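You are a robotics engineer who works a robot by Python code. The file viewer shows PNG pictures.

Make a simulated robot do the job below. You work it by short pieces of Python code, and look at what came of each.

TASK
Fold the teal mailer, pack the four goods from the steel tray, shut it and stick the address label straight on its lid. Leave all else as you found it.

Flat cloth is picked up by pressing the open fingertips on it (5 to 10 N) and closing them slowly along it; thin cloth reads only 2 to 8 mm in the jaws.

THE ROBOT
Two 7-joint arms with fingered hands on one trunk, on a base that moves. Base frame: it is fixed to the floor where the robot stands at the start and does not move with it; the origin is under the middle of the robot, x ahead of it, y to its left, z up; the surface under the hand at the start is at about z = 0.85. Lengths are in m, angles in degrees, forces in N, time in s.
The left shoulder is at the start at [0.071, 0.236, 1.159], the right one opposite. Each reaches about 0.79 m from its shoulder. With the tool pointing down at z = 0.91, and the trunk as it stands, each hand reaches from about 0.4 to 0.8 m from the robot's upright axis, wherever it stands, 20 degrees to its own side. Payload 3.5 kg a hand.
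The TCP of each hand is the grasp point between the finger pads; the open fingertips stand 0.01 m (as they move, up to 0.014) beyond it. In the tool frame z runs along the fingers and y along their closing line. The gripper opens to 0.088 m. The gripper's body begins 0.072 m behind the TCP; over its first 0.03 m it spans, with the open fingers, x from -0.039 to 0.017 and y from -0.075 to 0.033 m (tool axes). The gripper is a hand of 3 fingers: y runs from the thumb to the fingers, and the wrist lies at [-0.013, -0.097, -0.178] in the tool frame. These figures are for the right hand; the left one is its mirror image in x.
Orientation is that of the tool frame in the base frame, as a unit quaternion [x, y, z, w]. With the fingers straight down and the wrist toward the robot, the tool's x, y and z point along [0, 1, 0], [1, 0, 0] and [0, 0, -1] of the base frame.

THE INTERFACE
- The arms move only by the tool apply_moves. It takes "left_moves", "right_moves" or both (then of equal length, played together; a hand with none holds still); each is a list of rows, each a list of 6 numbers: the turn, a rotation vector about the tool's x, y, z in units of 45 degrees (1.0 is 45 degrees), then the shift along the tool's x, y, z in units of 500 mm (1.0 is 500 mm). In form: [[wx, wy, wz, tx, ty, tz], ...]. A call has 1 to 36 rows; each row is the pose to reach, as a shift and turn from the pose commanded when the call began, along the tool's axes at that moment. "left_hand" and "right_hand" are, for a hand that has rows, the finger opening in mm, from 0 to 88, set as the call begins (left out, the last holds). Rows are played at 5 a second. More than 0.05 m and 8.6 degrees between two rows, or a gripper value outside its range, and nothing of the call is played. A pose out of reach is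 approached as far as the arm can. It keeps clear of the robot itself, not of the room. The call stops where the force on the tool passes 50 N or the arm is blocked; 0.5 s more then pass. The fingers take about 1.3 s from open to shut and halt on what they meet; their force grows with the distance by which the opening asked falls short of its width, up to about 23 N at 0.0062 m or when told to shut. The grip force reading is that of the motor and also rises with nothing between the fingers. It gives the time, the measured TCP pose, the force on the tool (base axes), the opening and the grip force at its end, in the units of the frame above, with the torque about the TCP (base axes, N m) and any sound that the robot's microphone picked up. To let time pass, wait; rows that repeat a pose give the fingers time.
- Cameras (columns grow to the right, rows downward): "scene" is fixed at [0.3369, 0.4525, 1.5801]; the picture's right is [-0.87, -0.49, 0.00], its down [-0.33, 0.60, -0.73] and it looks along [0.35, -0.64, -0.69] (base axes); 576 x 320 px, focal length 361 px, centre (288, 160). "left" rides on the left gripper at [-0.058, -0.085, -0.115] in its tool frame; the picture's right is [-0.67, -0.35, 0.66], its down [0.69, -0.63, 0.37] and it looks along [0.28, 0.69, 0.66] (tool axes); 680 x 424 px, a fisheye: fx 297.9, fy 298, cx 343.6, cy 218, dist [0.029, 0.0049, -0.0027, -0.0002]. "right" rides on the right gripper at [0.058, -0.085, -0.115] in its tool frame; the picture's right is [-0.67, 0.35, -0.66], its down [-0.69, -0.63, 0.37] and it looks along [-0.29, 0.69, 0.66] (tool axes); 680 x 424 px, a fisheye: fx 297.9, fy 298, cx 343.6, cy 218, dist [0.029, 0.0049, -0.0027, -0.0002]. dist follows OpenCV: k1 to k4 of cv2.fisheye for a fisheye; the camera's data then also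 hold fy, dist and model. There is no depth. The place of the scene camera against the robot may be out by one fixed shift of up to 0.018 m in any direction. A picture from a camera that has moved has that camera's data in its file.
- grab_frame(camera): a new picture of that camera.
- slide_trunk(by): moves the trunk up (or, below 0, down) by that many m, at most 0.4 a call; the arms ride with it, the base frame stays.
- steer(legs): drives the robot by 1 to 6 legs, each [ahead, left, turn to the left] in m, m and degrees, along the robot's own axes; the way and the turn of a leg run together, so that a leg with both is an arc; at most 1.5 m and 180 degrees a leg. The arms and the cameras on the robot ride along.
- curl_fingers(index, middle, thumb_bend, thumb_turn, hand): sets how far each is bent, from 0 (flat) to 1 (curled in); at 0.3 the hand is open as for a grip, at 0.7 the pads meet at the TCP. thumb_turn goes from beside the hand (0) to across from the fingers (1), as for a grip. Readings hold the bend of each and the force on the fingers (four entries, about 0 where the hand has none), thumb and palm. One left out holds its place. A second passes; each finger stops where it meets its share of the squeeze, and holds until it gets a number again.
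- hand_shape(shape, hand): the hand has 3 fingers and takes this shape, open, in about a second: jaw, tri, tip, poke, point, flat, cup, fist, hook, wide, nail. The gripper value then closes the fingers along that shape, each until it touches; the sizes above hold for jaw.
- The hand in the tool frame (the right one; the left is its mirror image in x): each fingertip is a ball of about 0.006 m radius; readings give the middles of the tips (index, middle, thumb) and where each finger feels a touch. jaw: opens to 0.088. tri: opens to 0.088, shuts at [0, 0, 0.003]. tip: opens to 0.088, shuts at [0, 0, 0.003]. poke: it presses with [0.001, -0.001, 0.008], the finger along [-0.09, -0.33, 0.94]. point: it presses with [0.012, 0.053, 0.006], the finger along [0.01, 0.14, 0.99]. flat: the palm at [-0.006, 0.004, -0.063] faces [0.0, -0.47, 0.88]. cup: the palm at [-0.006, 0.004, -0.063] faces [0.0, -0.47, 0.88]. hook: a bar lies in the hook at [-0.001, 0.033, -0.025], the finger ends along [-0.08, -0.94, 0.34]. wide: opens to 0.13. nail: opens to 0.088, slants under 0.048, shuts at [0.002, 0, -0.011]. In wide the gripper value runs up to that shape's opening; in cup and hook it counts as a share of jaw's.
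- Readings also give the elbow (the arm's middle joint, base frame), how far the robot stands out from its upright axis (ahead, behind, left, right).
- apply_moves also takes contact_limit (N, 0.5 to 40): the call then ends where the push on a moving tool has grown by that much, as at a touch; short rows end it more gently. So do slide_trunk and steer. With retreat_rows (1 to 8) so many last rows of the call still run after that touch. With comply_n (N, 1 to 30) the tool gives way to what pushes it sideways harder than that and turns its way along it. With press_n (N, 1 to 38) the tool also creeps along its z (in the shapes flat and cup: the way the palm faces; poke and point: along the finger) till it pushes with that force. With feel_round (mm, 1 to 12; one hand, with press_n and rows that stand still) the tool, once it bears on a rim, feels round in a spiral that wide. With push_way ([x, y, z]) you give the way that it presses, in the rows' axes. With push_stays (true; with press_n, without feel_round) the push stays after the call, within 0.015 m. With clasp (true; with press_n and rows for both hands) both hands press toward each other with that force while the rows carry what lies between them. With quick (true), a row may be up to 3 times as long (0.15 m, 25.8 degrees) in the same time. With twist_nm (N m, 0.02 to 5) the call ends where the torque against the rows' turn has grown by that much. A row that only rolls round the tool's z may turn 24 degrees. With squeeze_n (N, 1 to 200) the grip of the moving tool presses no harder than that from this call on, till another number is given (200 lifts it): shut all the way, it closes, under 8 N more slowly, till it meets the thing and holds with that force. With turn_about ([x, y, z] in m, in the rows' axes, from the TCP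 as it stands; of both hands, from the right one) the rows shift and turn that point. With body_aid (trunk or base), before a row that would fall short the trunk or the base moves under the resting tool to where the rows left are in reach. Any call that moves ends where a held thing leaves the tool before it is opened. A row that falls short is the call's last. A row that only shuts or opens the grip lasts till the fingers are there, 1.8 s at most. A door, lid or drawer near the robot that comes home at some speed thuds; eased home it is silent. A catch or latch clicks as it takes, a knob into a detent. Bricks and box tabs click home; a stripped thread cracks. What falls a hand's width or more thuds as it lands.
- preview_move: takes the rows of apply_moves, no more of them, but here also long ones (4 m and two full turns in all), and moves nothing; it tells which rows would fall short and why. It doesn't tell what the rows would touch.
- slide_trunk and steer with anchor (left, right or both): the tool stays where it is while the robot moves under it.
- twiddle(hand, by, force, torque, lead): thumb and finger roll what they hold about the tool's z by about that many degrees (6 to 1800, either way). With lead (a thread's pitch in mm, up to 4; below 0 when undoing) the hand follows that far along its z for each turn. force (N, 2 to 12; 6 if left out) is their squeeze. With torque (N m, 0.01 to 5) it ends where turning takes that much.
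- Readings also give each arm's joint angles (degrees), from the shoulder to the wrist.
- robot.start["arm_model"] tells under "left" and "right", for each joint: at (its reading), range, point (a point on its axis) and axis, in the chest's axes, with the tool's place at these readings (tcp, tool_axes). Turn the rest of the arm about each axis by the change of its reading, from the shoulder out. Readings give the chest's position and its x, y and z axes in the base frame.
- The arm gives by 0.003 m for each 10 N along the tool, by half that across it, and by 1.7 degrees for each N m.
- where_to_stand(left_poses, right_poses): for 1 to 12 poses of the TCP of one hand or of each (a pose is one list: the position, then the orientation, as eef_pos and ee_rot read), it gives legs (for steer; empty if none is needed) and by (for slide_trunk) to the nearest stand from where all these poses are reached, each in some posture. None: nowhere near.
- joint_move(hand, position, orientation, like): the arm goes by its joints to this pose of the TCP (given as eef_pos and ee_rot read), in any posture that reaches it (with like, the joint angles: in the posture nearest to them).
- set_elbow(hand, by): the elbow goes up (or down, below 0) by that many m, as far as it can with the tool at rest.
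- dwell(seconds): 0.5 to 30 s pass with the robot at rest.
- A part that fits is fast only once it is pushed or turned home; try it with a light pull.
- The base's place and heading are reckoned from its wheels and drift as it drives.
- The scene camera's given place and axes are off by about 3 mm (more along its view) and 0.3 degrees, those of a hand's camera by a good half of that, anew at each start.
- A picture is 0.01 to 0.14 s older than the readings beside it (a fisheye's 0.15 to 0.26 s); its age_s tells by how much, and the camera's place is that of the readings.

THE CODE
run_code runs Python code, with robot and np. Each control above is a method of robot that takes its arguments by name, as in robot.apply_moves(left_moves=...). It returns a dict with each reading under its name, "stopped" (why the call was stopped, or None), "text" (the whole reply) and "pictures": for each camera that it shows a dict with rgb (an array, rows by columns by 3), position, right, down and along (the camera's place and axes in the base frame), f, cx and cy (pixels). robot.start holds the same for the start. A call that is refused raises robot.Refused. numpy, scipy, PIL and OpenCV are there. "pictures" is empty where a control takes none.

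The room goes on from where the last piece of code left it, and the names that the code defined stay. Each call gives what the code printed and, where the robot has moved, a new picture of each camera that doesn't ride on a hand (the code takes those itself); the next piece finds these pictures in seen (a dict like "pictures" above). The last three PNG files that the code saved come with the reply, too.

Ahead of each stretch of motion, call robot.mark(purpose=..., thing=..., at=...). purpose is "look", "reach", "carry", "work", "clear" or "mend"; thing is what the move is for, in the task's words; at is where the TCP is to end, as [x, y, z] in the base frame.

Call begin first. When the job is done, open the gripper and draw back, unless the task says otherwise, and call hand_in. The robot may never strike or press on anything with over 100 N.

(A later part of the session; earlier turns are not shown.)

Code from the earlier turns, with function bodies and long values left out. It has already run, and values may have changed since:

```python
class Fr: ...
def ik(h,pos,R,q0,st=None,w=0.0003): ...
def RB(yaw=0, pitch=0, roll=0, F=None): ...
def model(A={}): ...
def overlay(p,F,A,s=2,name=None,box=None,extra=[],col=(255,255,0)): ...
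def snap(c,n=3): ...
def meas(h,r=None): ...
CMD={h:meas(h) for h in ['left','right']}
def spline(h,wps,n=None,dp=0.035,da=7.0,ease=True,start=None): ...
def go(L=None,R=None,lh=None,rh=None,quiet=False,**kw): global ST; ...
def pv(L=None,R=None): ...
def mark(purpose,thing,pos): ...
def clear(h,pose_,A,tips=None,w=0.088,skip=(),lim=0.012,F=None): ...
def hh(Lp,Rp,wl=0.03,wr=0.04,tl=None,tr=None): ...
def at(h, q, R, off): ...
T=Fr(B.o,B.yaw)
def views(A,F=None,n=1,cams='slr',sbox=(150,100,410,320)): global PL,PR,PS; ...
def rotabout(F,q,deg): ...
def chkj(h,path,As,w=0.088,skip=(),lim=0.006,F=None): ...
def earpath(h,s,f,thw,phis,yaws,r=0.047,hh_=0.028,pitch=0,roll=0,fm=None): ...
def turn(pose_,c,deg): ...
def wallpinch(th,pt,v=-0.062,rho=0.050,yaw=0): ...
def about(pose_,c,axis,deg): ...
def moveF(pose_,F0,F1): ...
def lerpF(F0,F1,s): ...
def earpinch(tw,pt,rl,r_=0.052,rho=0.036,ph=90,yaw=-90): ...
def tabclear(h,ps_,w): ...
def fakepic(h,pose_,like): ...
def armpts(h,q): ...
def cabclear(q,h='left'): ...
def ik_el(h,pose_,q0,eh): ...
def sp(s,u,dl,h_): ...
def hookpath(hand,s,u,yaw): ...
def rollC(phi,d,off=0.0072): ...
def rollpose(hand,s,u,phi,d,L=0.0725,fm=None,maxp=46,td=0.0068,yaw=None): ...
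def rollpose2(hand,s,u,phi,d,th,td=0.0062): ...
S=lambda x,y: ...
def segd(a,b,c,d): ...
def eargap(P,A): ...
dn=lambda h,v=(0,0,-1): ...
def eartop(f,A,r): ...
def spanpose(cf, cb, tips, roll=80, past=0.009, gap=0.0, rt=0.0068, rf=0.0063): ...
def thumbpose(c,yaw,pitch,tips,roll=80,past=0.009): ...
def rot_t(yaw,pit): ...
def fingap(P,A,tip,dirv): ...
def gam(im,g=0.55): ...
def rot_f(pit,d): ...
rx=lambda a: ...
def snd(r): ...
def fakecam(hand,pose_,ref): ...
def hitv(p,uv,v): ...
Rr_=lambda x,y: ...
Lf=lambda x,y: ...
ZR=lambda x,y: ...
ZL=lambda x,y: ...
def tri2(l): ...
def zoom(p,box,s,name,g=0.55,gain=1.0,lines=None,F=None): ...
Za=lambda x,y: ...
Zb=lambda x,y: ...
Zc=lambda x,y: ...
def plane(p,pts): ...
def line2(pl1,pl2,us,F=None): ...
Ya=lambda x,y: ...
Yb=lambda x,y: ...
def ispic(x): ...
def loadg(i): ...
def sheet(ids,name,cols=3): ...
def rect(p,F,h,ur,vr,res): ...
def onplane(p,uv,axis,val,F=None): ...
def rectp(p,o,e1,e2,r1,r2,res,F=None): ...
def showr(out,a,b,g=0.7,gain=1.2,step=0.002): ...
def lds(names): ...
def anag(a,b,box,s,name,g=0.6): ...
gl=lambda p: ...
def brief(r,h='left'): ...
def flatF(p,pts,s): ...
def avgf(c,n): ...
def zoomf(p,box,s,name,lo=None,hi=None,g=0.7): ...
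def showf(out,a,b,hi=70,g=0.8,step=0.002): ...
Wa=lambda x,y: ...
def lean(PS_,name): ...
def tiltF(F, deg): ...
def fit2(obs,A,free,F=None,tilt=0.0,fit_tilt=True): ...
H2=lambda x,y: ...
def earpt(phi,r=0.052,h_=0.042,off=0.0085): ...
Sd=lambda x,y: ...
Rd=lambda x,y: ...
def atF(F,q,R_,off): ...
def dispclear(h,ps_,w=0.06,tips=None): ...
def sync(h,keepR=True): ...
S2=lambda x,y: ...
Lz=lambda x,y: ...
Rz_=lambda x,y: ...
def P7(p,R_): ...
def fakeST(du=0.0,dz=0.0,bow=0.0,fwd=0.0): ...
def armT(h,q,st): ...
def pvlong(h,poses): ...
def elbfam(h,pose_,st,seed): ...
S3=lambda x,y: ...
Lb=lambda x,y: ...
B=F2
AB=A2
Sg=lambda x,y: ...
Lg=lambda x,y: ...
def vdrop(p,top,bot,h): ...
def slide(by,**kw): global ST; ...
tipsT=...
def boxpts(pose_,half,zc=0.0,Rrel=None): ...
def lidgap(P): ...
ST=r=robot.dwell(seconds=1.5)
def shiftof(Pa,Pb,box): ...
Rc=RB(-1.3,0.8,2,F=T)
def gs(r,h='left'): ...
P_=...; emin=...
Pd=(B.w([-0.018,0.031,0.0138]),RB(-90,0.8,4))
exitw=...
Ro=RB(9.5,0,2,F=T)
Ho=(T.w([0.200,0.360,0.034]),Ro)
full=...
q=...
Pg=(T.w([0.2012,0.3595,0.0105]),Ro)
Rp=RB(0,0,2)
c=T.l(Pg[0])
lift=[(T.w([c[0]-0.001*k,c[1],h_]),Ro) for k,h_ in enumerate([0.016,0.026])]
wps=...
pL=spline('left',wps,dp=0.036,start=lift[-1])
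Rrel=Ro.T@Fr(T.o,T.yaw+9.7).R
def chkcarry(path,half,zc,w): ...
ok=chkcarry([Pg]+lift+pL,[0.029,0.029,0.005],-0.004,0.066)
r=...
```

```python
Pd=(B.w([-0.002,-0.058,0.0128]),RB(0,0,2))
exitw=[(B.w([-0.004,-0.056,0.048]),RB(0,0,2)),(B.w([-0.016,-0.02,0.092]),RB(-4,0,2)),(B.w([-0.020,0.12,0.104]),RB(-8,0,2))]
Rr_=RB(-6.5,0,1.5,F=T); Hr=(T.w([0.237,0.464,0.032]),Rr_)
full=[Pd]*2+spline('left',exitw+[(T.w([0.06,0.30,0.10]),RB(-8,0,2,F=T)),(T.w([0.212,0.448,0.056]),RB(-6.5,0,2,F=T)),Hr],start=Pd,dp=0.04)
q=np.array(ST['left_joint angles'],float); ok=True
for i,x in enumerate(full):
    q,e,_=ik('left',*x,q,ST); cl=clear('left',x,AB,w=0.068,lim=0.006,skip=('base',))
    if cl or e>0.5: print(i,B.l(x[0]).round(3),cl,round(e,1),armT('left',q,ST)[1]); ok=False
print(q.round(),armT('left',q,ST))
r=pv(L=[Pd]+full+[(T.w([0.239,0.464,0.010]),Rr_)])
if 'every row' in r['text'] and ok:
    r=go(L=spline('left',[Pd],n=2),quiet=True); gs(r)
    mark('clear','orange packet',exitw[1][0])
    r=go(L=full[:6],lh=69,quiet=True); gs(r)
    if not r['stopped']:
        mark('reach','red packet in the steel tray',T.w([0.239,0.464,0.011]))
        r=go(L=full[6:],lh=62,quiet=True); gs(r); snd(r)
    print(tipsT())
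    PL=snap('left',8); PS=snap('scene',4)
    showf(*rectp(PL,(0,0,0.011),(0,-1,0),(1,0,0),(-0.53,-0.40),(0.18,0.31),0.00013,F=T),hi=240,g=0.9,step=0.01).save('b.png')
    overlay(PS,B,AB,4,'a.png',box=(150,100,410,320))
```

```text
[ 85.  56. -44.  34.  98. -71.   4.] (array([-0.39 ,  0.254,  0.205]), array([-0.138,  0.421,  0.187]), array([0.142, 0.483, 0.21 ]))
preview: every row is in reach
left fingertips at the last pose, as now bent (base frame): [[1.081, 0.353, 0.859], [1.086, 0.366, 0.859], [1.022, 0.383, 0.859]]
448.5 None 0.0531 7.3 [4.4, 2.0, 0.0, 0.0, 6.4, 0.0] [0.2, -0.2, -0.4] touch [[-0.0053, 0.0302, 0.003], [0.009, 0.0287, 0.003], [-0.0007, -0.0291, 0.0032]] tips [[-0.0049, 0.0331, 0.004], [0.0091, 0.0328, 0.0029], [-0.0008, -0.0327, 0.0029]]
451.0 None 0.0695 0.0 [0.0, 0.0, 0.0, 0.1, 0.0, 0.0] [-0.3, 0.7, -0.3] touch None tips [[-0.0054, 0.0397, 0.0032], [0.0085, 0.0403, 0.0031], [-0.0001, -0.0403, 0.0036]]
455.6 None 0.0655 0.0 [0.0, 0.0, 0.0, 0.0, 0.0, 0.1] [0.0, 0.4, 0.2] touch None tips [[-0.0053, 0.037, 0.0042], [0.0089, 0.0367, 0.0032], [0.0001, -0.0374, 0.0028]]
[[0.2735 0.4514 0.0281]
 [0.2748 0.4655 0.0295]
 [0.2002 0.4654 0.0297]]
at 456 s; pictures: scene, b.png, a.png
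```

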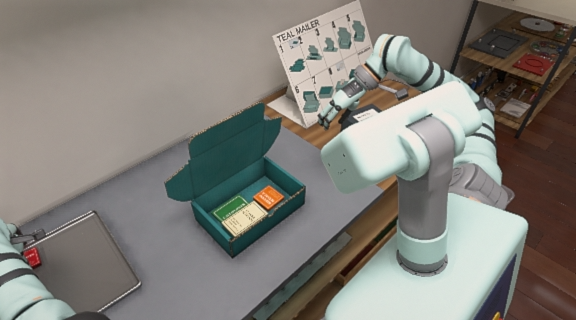

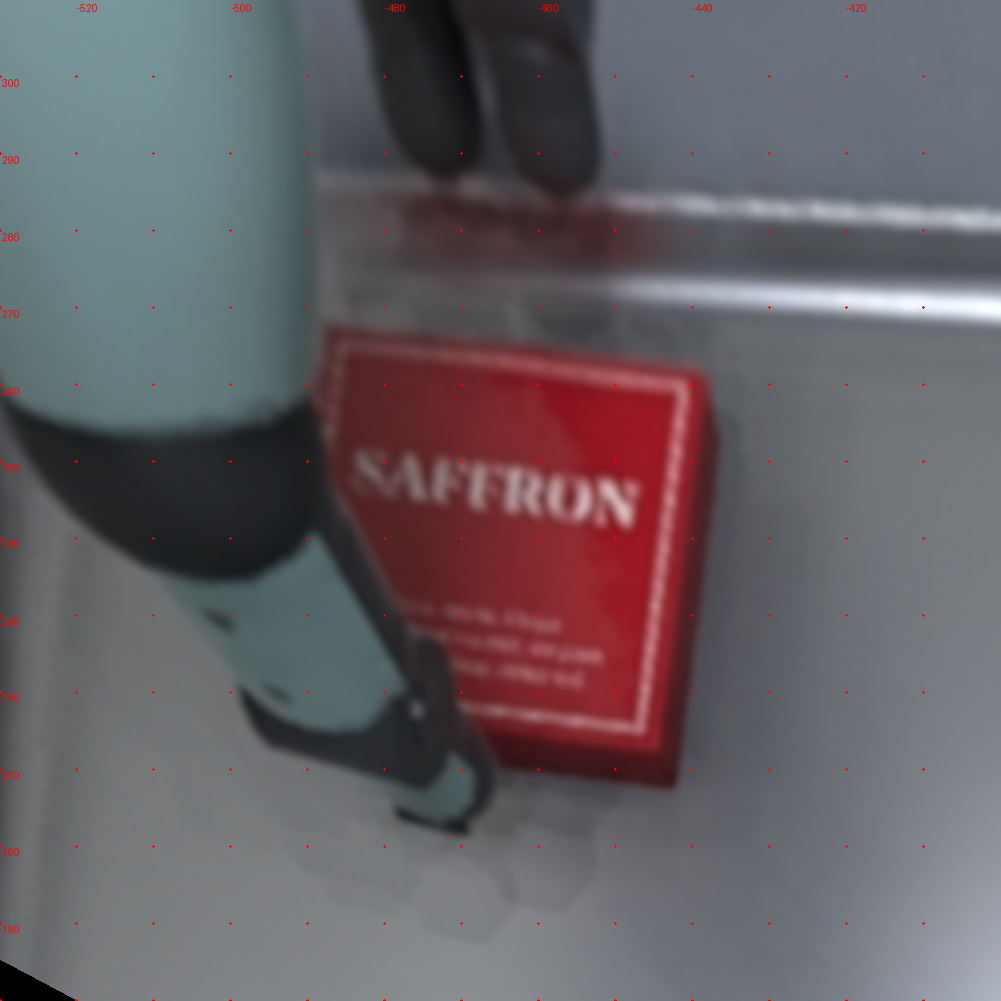

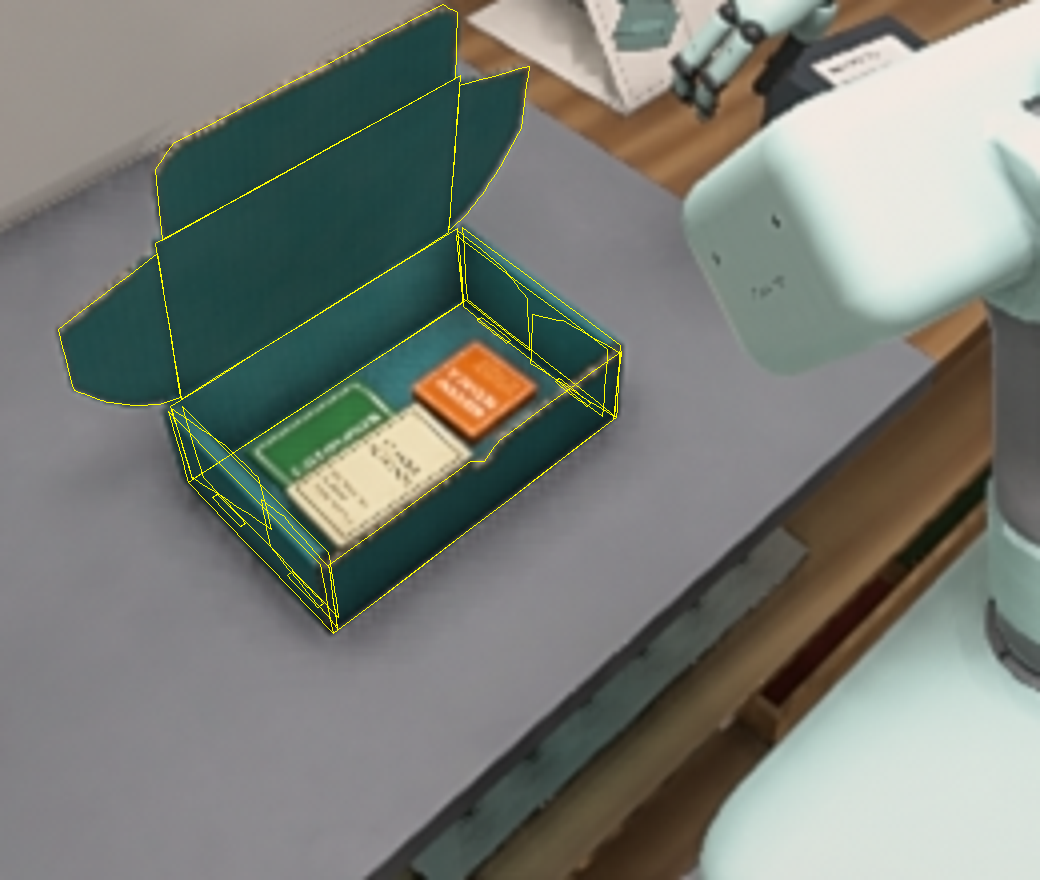

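```python
Pg=(T.w([0.2375,0.4655,0.0115]),Rr_); Rp=RB(0,0,1.5)
c=T.l(Pg[0])
lift=[(T.w([c[0]-0.001*k,c[1],h_]),Rr_) for k,h_ in enumerate([0.016,0.026])]
wps=[(T.w([0.19,0.43,0.060]),RB(-6.5,0,2,F=T)),(B.w([0.0,0.245,0.094]),RB(-10,0,2)),(B.w([-0.022,0.10,0.102]),RB(-10,0,2)),(B.w([-0.010,-0.042,0.085]),RB(-3,0,2)),(B.w([-0.003,-0.056,0.052]),Rp),(B.w([-0.002,-0.057,0.028]),Rp)]
pL=spline('left',wps,dp=0.038,start=lift[-1])
Rrel=Rr_.T@Fr(T.o,T.yaw-6.5).R
ok=chkcarry([Pg]+lift+pL,[0.025,0.025,0.005],-0.004,0.056)
r=pv(L=[Pg]+lift+pL)
if ok and 'every row' in r['text']:
    r=go(L=spline('left',[Pg],n=4),contact_limit=4,quiet=True); gs(r); print(tipsT())
    if tipsT()[:,2].max()<0.0105:
        r=go(L=[(CMD['left'][0],Rr_)]*4,lh=36,squeeze_n=7,quiet=True); gs(r)
        if r['left_finger forces'][4]>3:
            mark('carry','red packet',B.w([-0.002,-0.057,0.022]))
            r=go(L=lift+pL,quiet=True); gs(r); print(B.l(meas('left')[0]).round(4),T.l(r['left_elbow'])); snd(r)
    views(AB,n=2,cams='sl')
```

```text
elbow min 0.176 hands 60 [ 103.   26.  -74.  104.   92. -117.  135.] [-0.027 -0.082  0.019] [ 0.023 -0.032  0.029]
preview: every row is in reach
left fingertips at the last pose, as now bent (base frame): [[0.714, -0.065, 0.876], [0.718, -0.052, 0.877], [0.644, -0.039, 0.877]]
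457.0 None 0.0653 0.0 [0.1, 2.1, 0.0, 0.0, 0.0, 0.0] [-1.5, 0.2, 1.9] touch [None, [0.0085, 0.0452, 0.0005], None] tips [[-0.0053, 0.037, 0.0042], [0.0089, 0.0361, 0.0029], [0.0001, -0.0374, 0.0028]]
[[0.274  0.4551 0.0084]
 [0.2747 0.4693 0.0101]
 [0.2007 0.469  0.0098]]
459.1 None 0.0438 6.7 [4.1, 3.7, 0.1, 0.0, 6.7, 0.1] [-0.1, 0.0, 0.0] touch [[-0.0057, 0.0227, 0.0049], [0.0092, 0.0205, 0.003], [-0.0001, -0.0284, 0.0028]] tips [[-0.0049, 0.0262, 0.0033], [0.009, 0.0248, 0.0029], [0.0004, -0.0322, 0.0017]]
461.3 stopped in row 10 (left hand): the held thing left the tool; the commanded pose is now the measured one 0.0338 0.0 [0.1, 0.0, 0.1, 0.1, 0.0, 0.0] [0.2, -0.8, -0.3] touch None tips [[-0.0043, 0.0245, 0.0052], [0.0084, 0.0239, 0.0032], [0.0003, -0.0249, 0.0033]]
[0.1117 0.3656 0.076 ] [-0.23757965  0.51748754  0.2128    ]
EXTRA ['stopped in row 10 (left hand): the held thing left the tool; the commanded pose is now the measured one']
at 461 s; pictures: scene, a.png, c.png
```

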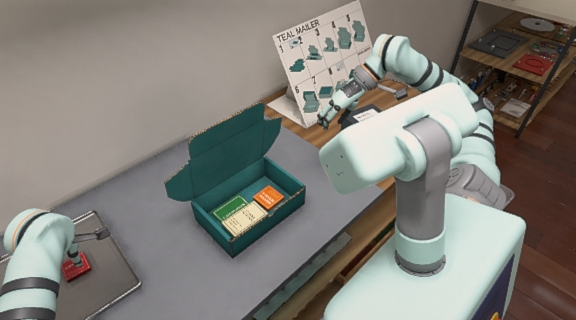

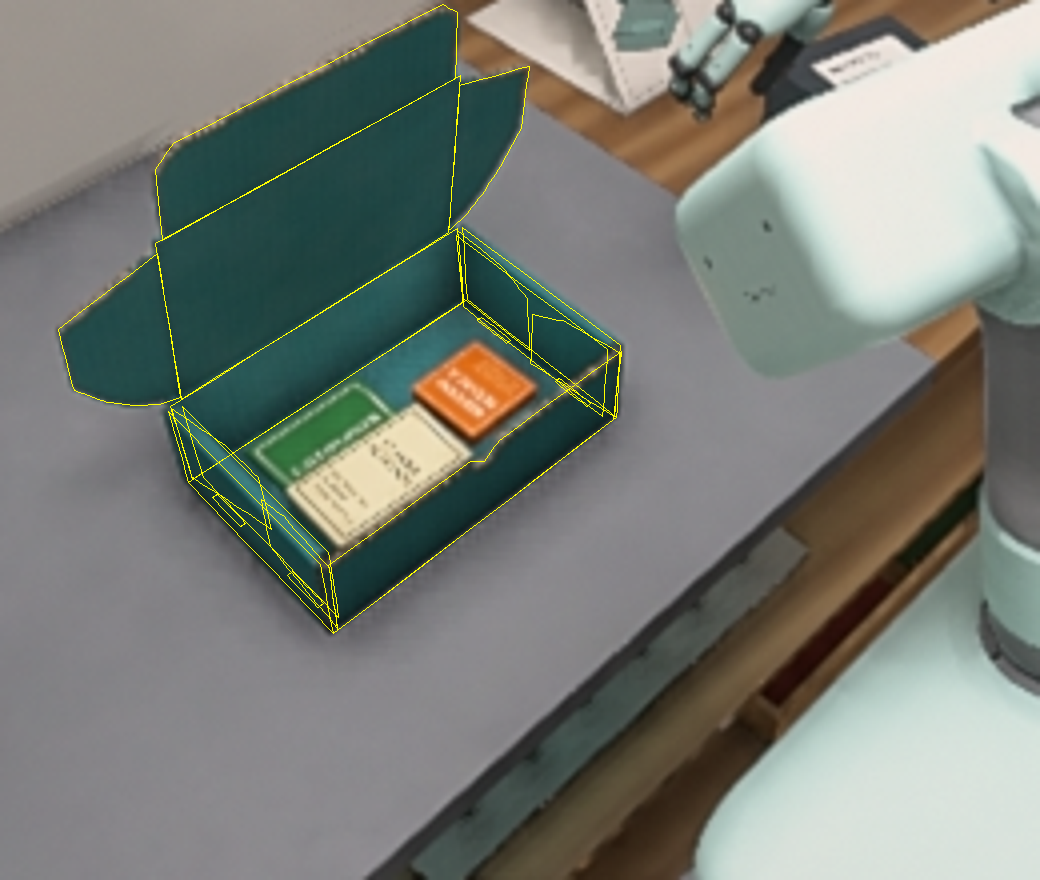

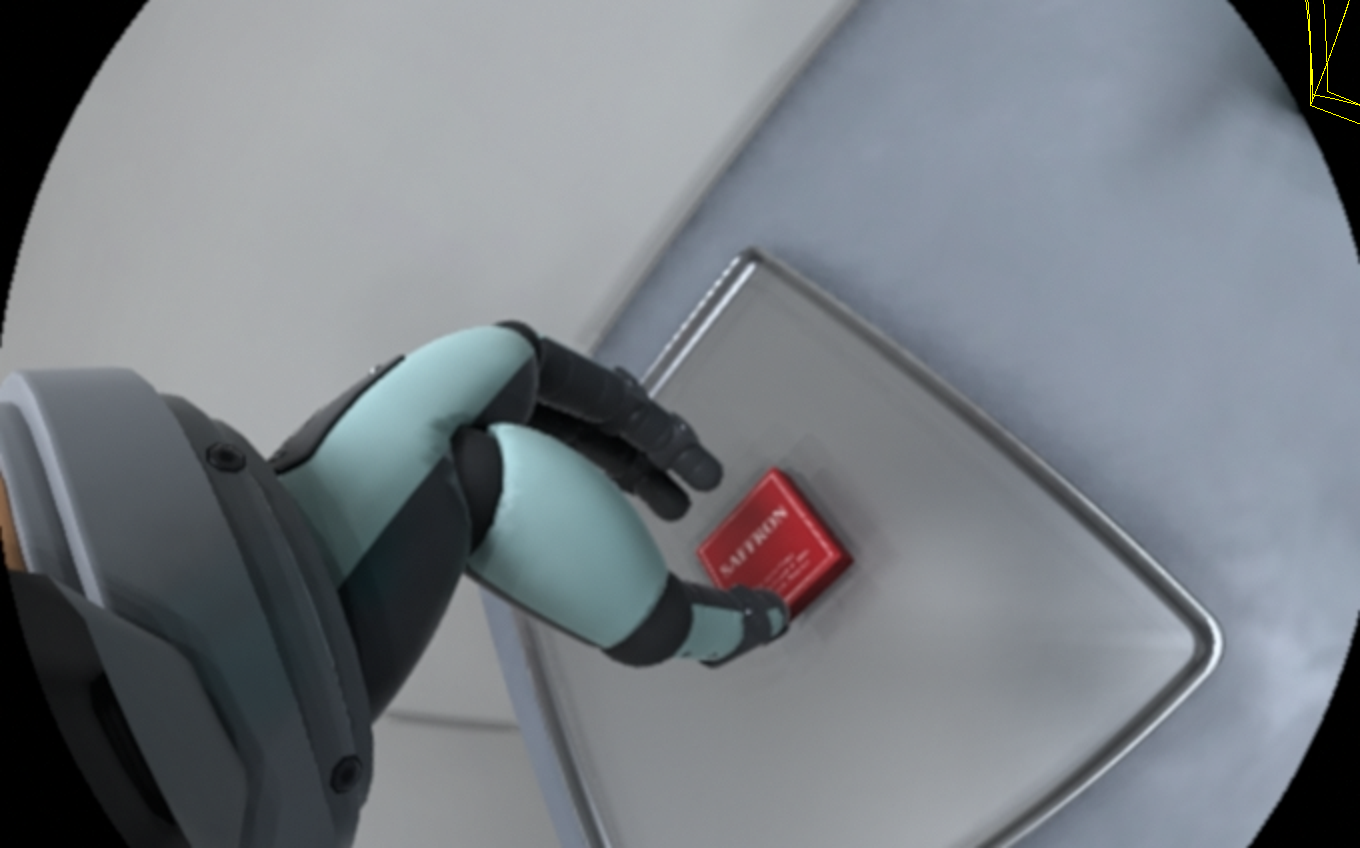

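```python
PL=snap('left',8); sync('left')
showf(*rectp(PL,(0,0,0.011),(0,-1,0),(1,0,0),(-0.46,-0.32),(0.09,0.22),0.00013,F=T),hi=240,g=0.9,step=0.01).save('b.png')
```

```text
left true cmd - my cmd [-0.2  0.9  2.2] meas rot err [0. 0. 0.]
at 461 s; pictures: scene, b.png
```

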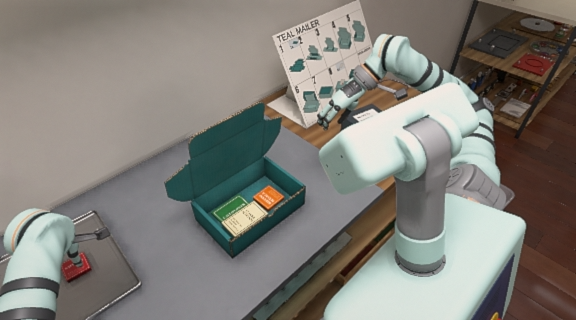

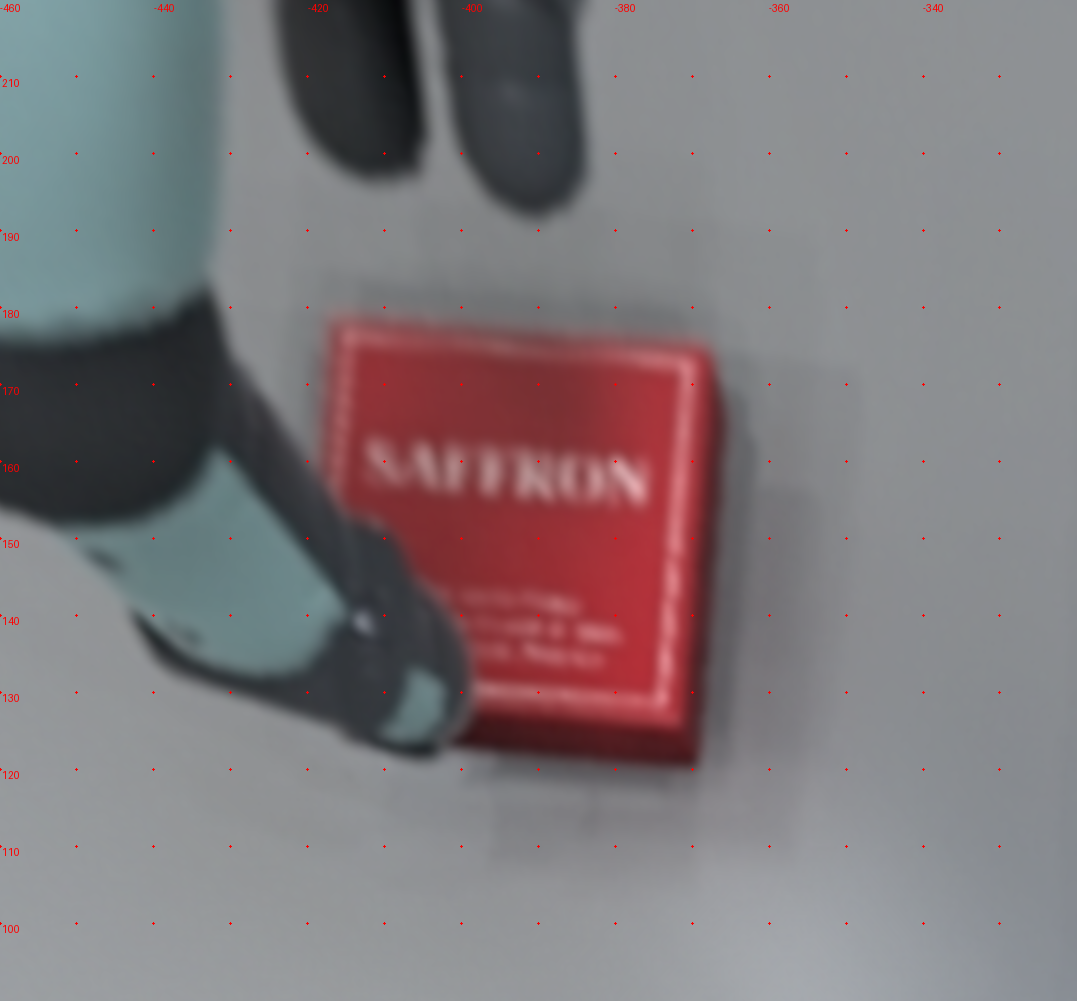

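```python
Rr_=RB(-4.5,0.4,1.0,F=T)
Pa=(T.w([0.1523,0.3925,0.024]),Rr_); Pg=(T.w([0.1523,0.3925,0.0100]),Rr_)
pL=spline('left',[(T.w([0.146,0.390,0.045]),Rr_),Pa,Pg],dp=0.016)
mark('mend','red packet: grip it again',Pg[0])
r=go(L=pL,lh=66,quiet=True); gs(r); print(tipsT())
if not r['stopped'] and max(r['left_finger forces'])<4:
    r=go(L=[Pg]*5,lh=34,squeeze_n=9,press_n=5,quiet=True); gs(r); print(tipsT(),T.l(meas('left')[0]))
PL=snap('left',4); zoom(PL,(250,150,500,400),4.5,'c.png',g=0.8)
```

```text
463.1 None 0.069 7.0 [0.1, 0.9, 0.1, 0.0, 2.9, 0.0] [0.8, -0.2, 4.2] touch [None, [0.0065, 0.0403, 0.0098], [-0.0021, -0.0437, 0.0094]] tips [[-0.0053, 0.0392, 0.004], [0.0099, 0.0389, 0.0029], [0.0005, -0.0398, 0.0027]]
[[0.1891 0.3837 0.0083]
 [0.1899 0.3989 0.0097]
 [0.1107 0.3957 0.0089]]
464.5 None 0.0446 9.4 [4.7, 3.1, 0.1, 0.0, 11.9, 0.0] [-1.0, 0.7, 5.3] touch [[-0.0041, 0.0239, 0.0032], [0.0089, 0.0232, 0.0026], [-0.0008, -0.0285, 0.0052]] tips [[-0.0052, 0.0282, 0.0041], [0.0086, 0.0281, 0.0035], [-0.0007, -0.03, 0.0031]]
[[0.1779 0.3849 0.0085]
 [0.1789 0.3987 0.0094]
 [0.1202 0.394  0.0091]] [0.15017087 0.39226314 0.0125    ]
at 464 s; pictures: scene, c.png
```

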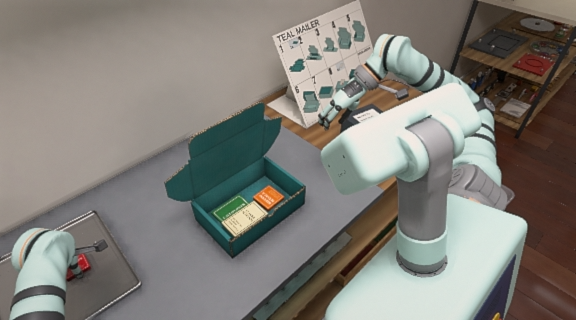

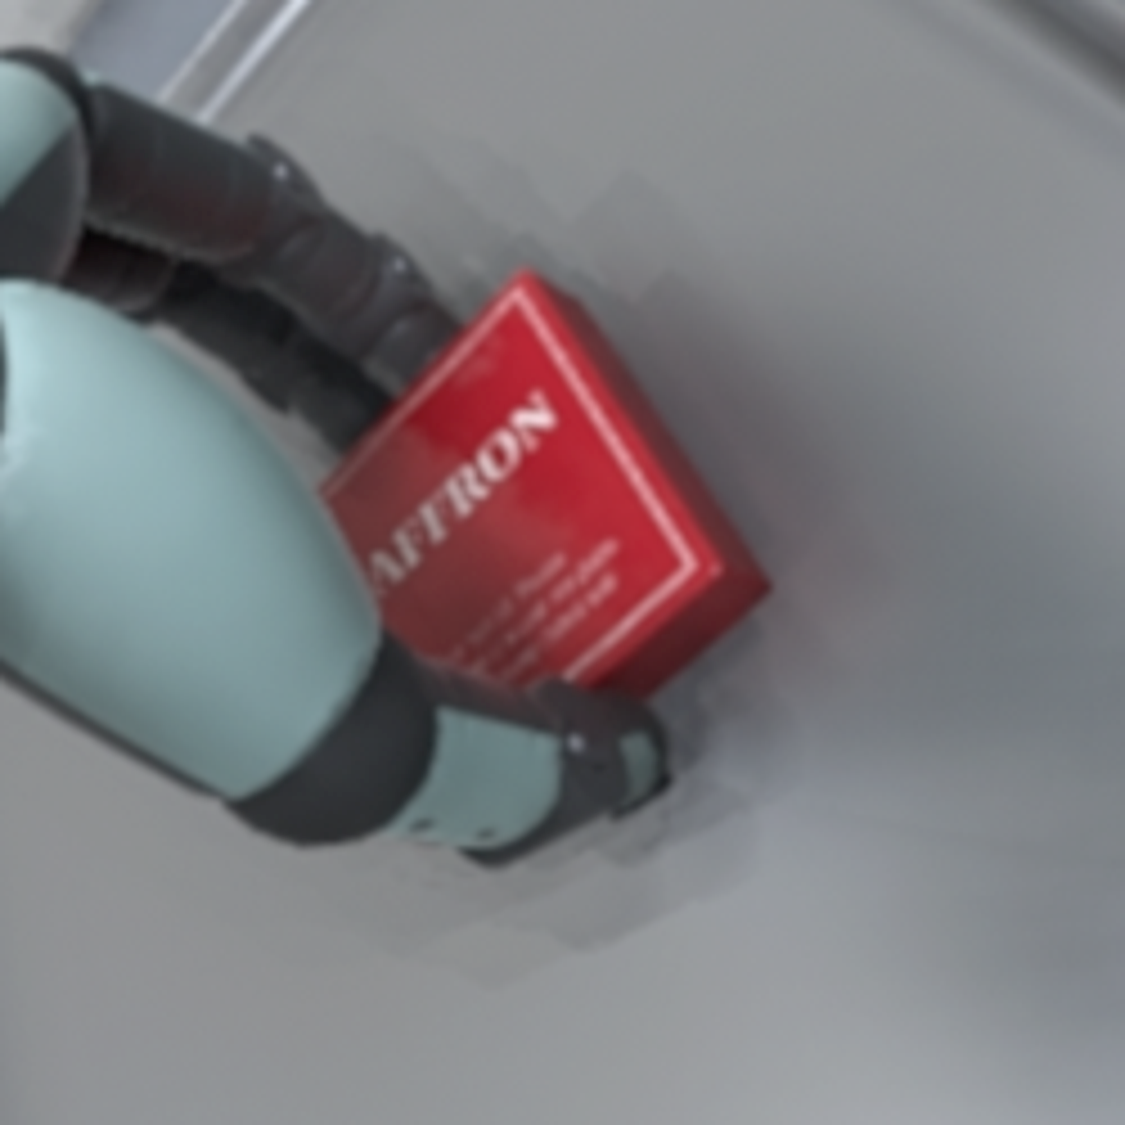

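```python
PL0=snap('left',1)
CMD['left']=(CMD['left'][0],Rr_); sync('left'); c=T.l(CMD['left'][0]); print(c)
rows=[(T.w([c[0]-0.002*k,c[1]-0.001*k,h_]),Rr_) for k,h_ in enumerate(np.linspace(c[2],0.026,5)[1:])]
mark('mend','red packet: lift and check the grip',rows[-1][0])
r=go(L=rows,quiet=True); gs(r); PLa=snap('left',1)
ST=r=robot.dwell(seconds=1.0); gs(r); PLb=snap('left',1)
for bx in [(340,240,375,270),(372,265,400,290)]: print(shiftof(PL0,PLa,bx),shiftof(PLa,PLb,bx))
zoom(PLb,(250,150,500,400),4.5,'c.png',g=0.8)
```

```text
left true cmd - my cmd [ 2.4  0.6 -1.7] meas rot err [-0.1  0.1 -0. ]
[0.15256695 0.39287889 0.01082246]
466.2 None 0.0441 9.3 [5.1, 3.9, 0.1, 0.0, 8.9, 0.1] [-0.1, 0.5, 0.0] touch [[-0.0049, 0.0256, 0.0032], [0.0086, 0.0251, 0.0023], [0.0005, -0.0252, 0.0031]] tips [[-0.005, 0.0279, 0.0022], [0.0086, 0.0281, 0.0035], [-0.0001, -0.0296, 0.0032]]
467.2 None 0.0443 9.2 [4.8, 4.4, 0.0, 0.0, 9.1, 0.0] [0.6, -0.5, 0.1] touch [[-0.0054, 0.0237, 0.0031], [0.0093, 0.0235, 0.0036], [-0.0009, -0.0249, 0.0024]] tips [[-0.005, 0.0279, 0.0022], [0.0086, 0.0281, 0.0035], [-0.0001, -0.0296, 0.0032]]
(array([-0.99, -0.48], dtype=float32), 0.952) (array([-0.,  0.], dtype=float32), 1.0)
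(array([-1.63, -0.54], dtype=float32), 0.838) (array([-0.01, -0.02], dtype=float32), 1.0)
at 467 s; pictures: scene, c.png
```

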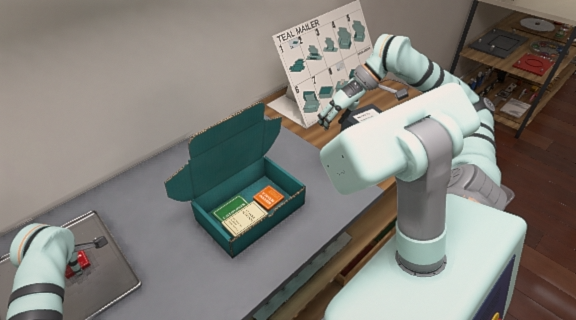

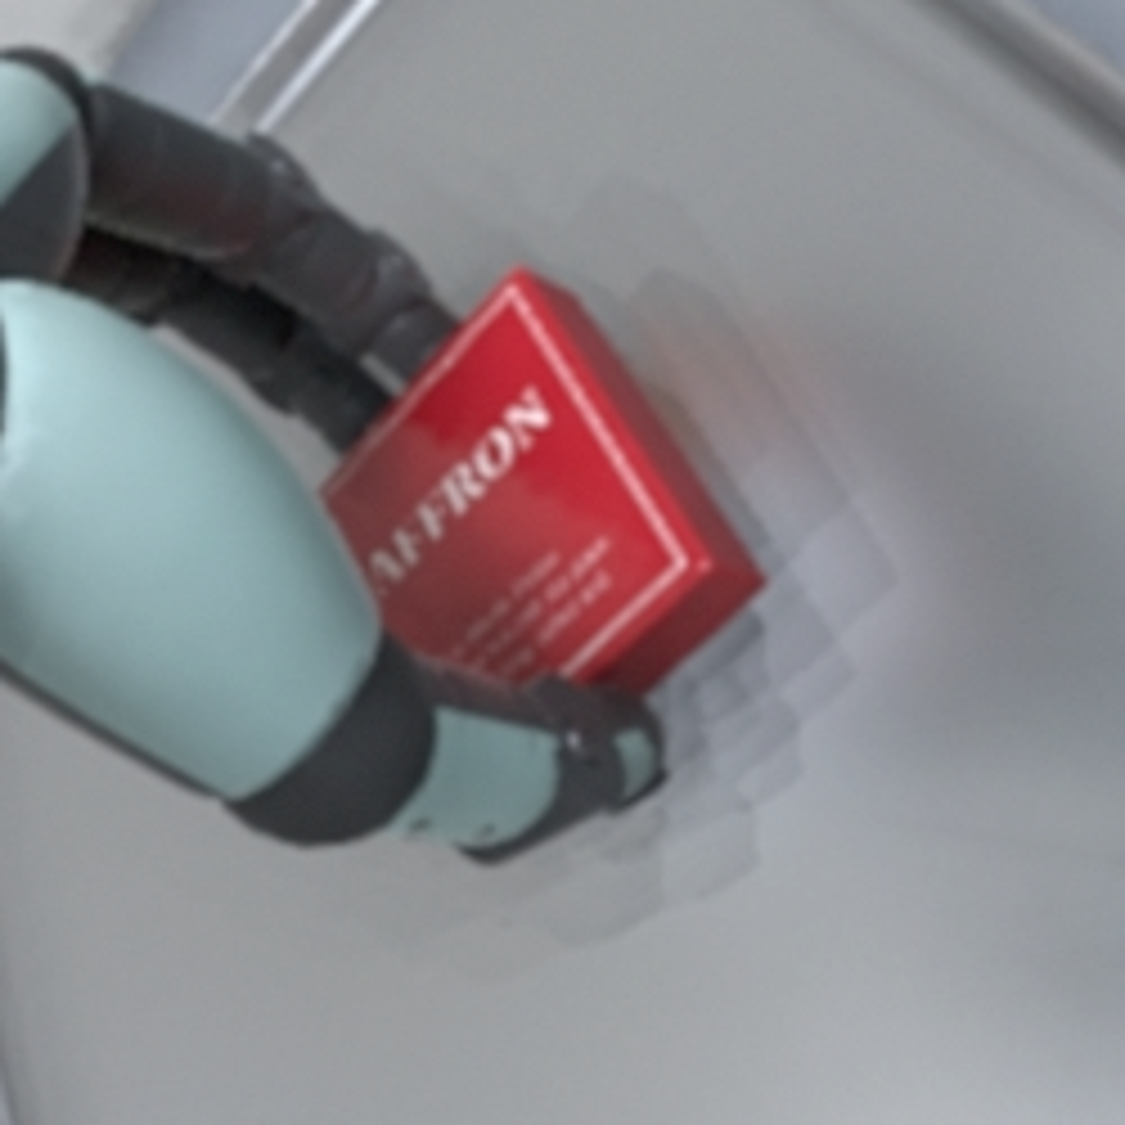

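```python
Rp=RB(0,0.4,1.0)
wps=[(T.w([0.10,0.345,0.045]),RB(-6,0.4,1,F=T)),(B.w([0.0,0.235,0.085]),RB(-10,0.4,1)),(B.w([-0.022,0.10,0.100]),RB(-10,0.4,1)),(B.w([-0.010,-0.040,0.083]),RB(-3,0.4,1)),(B.w([-0.003,-0.056,0.052]),Rp),(B.w([-0.002,-0.057,0.0235]),Rp)]
pL=spline('left',wps,dp=0.03)
Rrel=Rr_.T@Fr(T.o,T.yaw-4.5).R
ok=chkcarry(pL,[0.025,0.025,0.005],-0.005,0.056)
r=pv(L=pL)
if ok and 'every row' in r['text']:
    mark('carry','red packet',B.w([-0.002,-0.057,0.023]))
    r=go(L=pL,quiet=True); gs(r); print(B.l(meas('left')[0]).round(4),T.l(r['left_elbow'])); snd(r)
    views(AB,n=2,cams='sl')
```

```text
elbow min 0.184 hands 60 [ 103.   27.  -75.  104.   91. -115.  135.] [-0.027 -0.082  0.013] [ 0.023 -0.032  0.023]
preview: every row is in reach
left fingertips at the last pose, as now bent (base frame): [[0.705, -0.063, 0.871], [0.709, -0.049, 0.871], [0.652, -0.041, 0.871]]
472.2 None 0.0442 8.9 [5.2, 5.0, 0.1, 0.0, 10.1, 0.0] [2.3, -0.9, 4.9] touch [[-0.005, 0.0248, 0.0029], [0.0083, 0.0244, 0.0031], [0.0006, -0.0266, 0.0039]] tips [[-0.005, 0.0279, 0.0022], [0.0078, 0.0283, 0.0031], [-0.0001, -0.0296, 0.0032]]
[-0.0013 -0.0587  0.022 ] [-0.08576699  0.25627105  0.2109    ]
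at 472 s; pictures: scene, a.png, c.png
```

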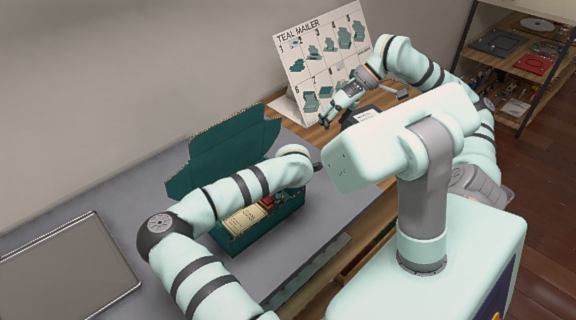

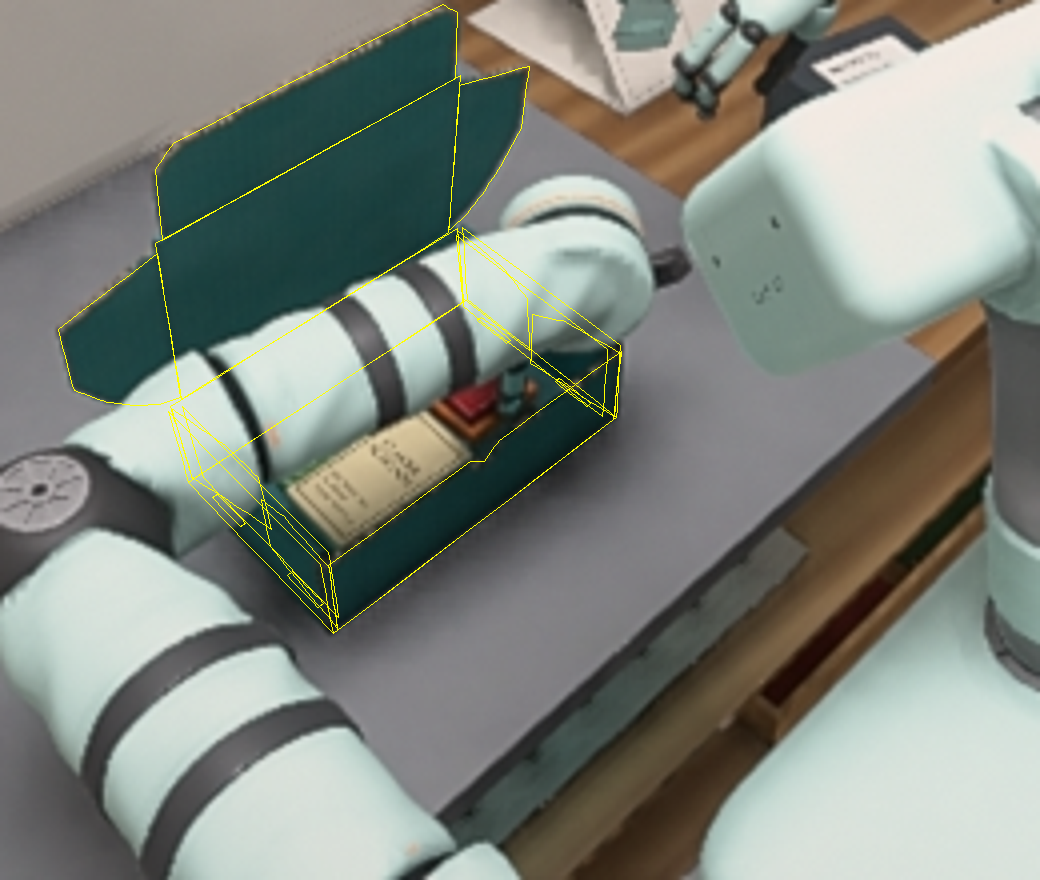

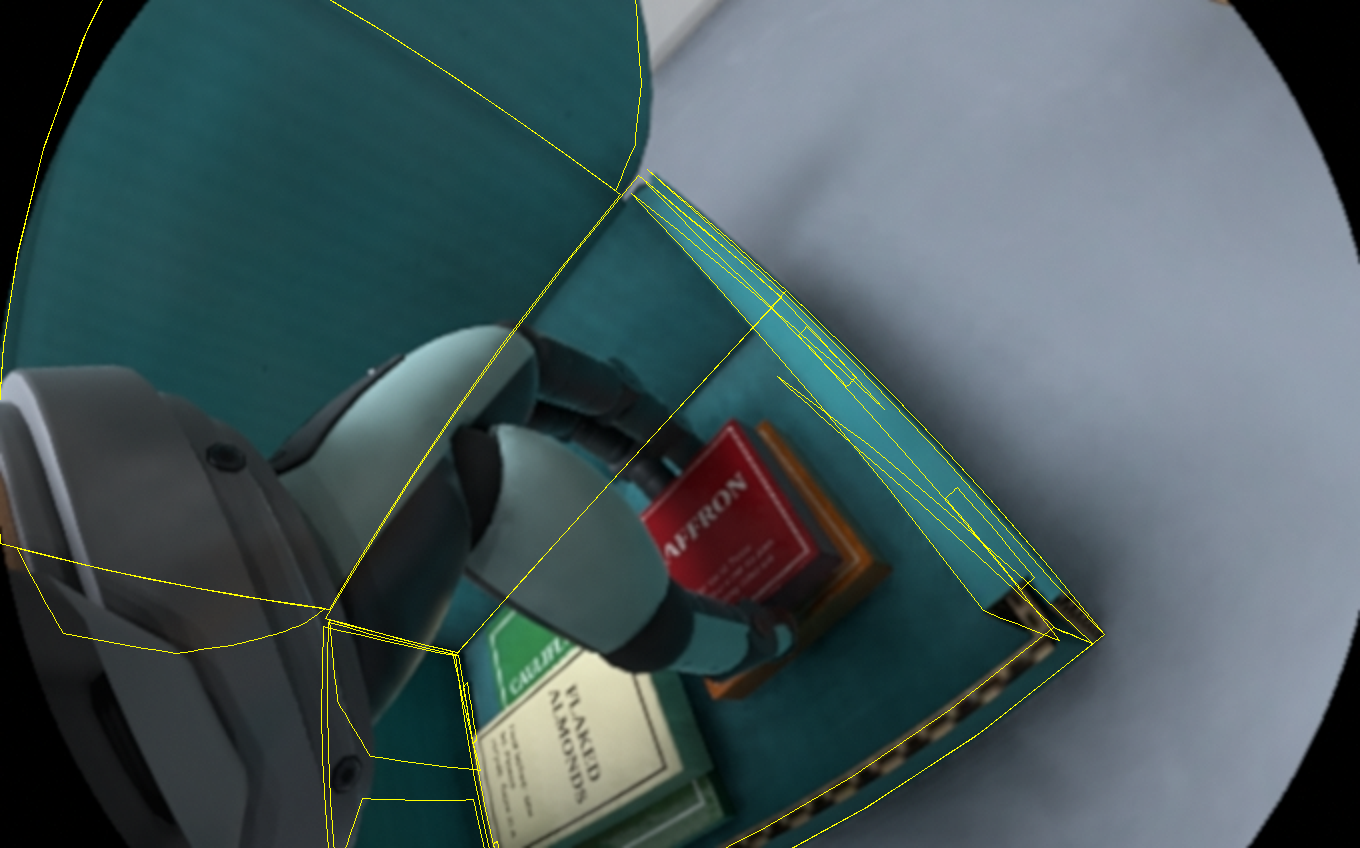

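```python
def hingeB(A=None):
    A=A or AB; b=np.radians(A['back']); return np.array([0.074+0.0695*np.cos(b),0,0.0695*np.sin(b)])
def lidv(phi):
    p=np.radians(phi); return np.array([-np.cos(p),0,np.sin(p)]),np.array([np.sin(p),0,np.cos(p)])
def flapq(sg,phi,th,r=0.038,s=0.100,off=0.0):
    sv,nv=lidv(phi); t=np.radians(th); V=np.array([0,sg,0.])
    return hingeB()+s*sv+0.105*V+r*(np.cos(t)*V-np.sin(t)*nv)+off*(np.sin(t)*V+np.cos(t)*nv)
def flapR(sg,al,pi_):
    a=np.radians(al); p=np.radians(pi_); F_=np.array([np.cos(p),0,-np.sin(p)]); V=np.array([0,sg,0.])
    z=-np.cos(a)*V+np.sin(a)*F_; y=np.cos(a)*F_+np.sin(a)*V
    return B.R@np.stack([np.cross(y,z),y,z],1)
def flappose(sg,phi,th,al,pi_,r=0.038,s=0.100): return at(None,flapq(sg,phi,th,r,s),flapR(sg,al,pi_),[0,0,0.003])
def Aof(phi,th,tk=0): return dict(AB,lid=180-phi-AB['back'],flL=th,flR=th,tuck=tk)
M=model(Aof(40,90,100)); print(np.array(M['flL']).round(3),flapq(1,40,90,0.06,0.117).round(3),np.array(M['tuck']).round(3))
stU=fakeST(0,0.16*1.06,-12.8,-0.048)
print(armT('left',np.array(ST['left_joint angles']),stU))
for h,sg in (('left',1),('right',-1)):
    for k,(ph,th,al,pi_) in enumerate([(81,0,55,0),(76,100,64,3),(35,100,64,20)]):
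        P_=flappose(sg,ph,th,al,pi_)
        for seed in ([30,40,0,110,-20,-100,30.],[30,40,0,110,60,-100,0.],[30,30,0,110,-60,-100,-60.]):
            q,e,a_=ik(h,*P_,np.array(seed),stU); s_,e_,w_=armT(h,q,stU)
            print(h,k,q.round(),round(e,1),round(a_,1),'elb',e_,'wr',w_,np.linalg.norm(w_-s_).round(3))
```

```text
[[ 0.075  0.105  0.071]
 [ 0.062  0.105  0.063]
 [ 0.045  0.105  0.06 ]
 [ 0.02   0.105  0.059]
 [-0.01   0.105  0.063]
 [-0.052  0.105  0.099]
 [-0.028  0.105  0.157]] [-0.052  0.105  0.099] [[-0.034 -0.101  0.162]
 [-0.06  -0.099  0.117]
 [-0.066 -0.087  0.107]
 [-0.066  0.087  0.107]
 [-0.06   0.099  0.117]
 [-0.034  0.101  0.162]]
(array([-0.44 ,  0.253,  0.393]), array([-0.145,  0.256,  0.462]), array([-0.16 , -0.031,  0.448]))
left 0 [  5. -20.   2. 108.   3. -23.  79.] 0.0 0.0 elb [-0.418  0.158  0.089] wr [-0.139  0.183  0.156] 0.392
left 0 [  6. -21.   3. 108.   5. -23.  75.] 0.0 0.0 elb [-0.417  0.152  0.091] wr [-0.139  0.183  0.156] 0.392
left 0 [   6.  -21.    7.  106. -162.   20. -138.] 5.6 4.1 elb [-0.416  0.154  0.09 ] wr [-0.136  0.196  0.141] 0.401
left 1 [ -5. -21. -16. 111. -53. -31. 134.] 0.0 0.0 elb [-0.463  0.147  0.09 ] wr [-0.187  0.106  0.156] 0.382
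left 1 [ -5. -21. -16. 111. -53. -30. 133.] 0.0 0.0 elb [-0.464  0.145  0.091] wr [-0.187  0.106  0.156] 0.382
left 1 [  -6.  -21.  -13.  101. -113.  -19. -170.] 16.5 11.5 elb [-0.468  0.146  0.091] wr [-0.183  0.106  0.099] 0.419
left 2 [-11. -16. -23. 116. -36. -51. 128.] 0.0 0.0 elb [-0.494  0.164  0.086] wr [-0.221  0.107  0.154] 0.36
left 2 [-13. -21. -21. 116. -36. -46. 122.] 0.0 0.0 elb [-0.5    0.142  0.095] wr [-0.221  0.107  0.154] 0.36
left 2 [ -17.  -21.  -16.  102. -114.  -17. -170.] 27.9 19.2 elb [-0.519  0.143  0.098] wr [-0.236  0.108  0.06 ] 0.416
right 0 [  5. -20.   4. 109.   4. -23.  77.] 0.0 0.0 elb [-0.421 -0.118  0.089] wr [-0.143 -0.152  0.156] 0.387
right 0 [  5. -21.   5. 109.   5. -23.  75.] 0.0 0.0 elb [-0.42  -0.114  0.09 ] wr [-0.143 -0.152  0.156] 0.387
right 0 [   5.  -21.    8.  107. -162.   20. -138.] 5.5 4.0 elb [-0.419 -0.116  0.09 ] wr [-0.141 -0.165  0.141] 0.395
right 1 [ -5. -20. -16. 112. -54. -32. 135.] 0.0 0.0 elb [-0.466 -0.111  0.089] wr [-0.189 -0.075  0.155] 0.376
right 1 [ -6. -21. -15. 112. -54. -31. 133.] 0.0 0.0 elb [-0.467 -0.107  0.091] wr [-0.189 -0.075  0.155] 0.376
right 1 [  -7.  -21.  -12.  102. -113.  -19. -170.] 16.5 11.4 elb [-0.471 -0.108  0.091] wr [-0.186 -0.074  0.099] 0.414
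right 2 [-12. -17. -22. 117. -36. -51. 128.] 0.0 0.0 elb [-0.498 -0.125  0.087] wr [-0.223 -0.074  0.154] 0.355
right 2 [-14. -21. -20. 117. -37. -46. 122.] 0.0 0.0 elb [-0.503 -0.104  0.096] wr [-0.223 -0.074  0.154] 0.356
right 2 [ -18.  -21.  -15.  103. -113.  -18. -170.] 27.8 19.1 elb [-0.522 -0.105  0.099] wr [-0.239 -0.074  0.061] 0.411
at 472 s; pictures: none, as the robot has not moved
```

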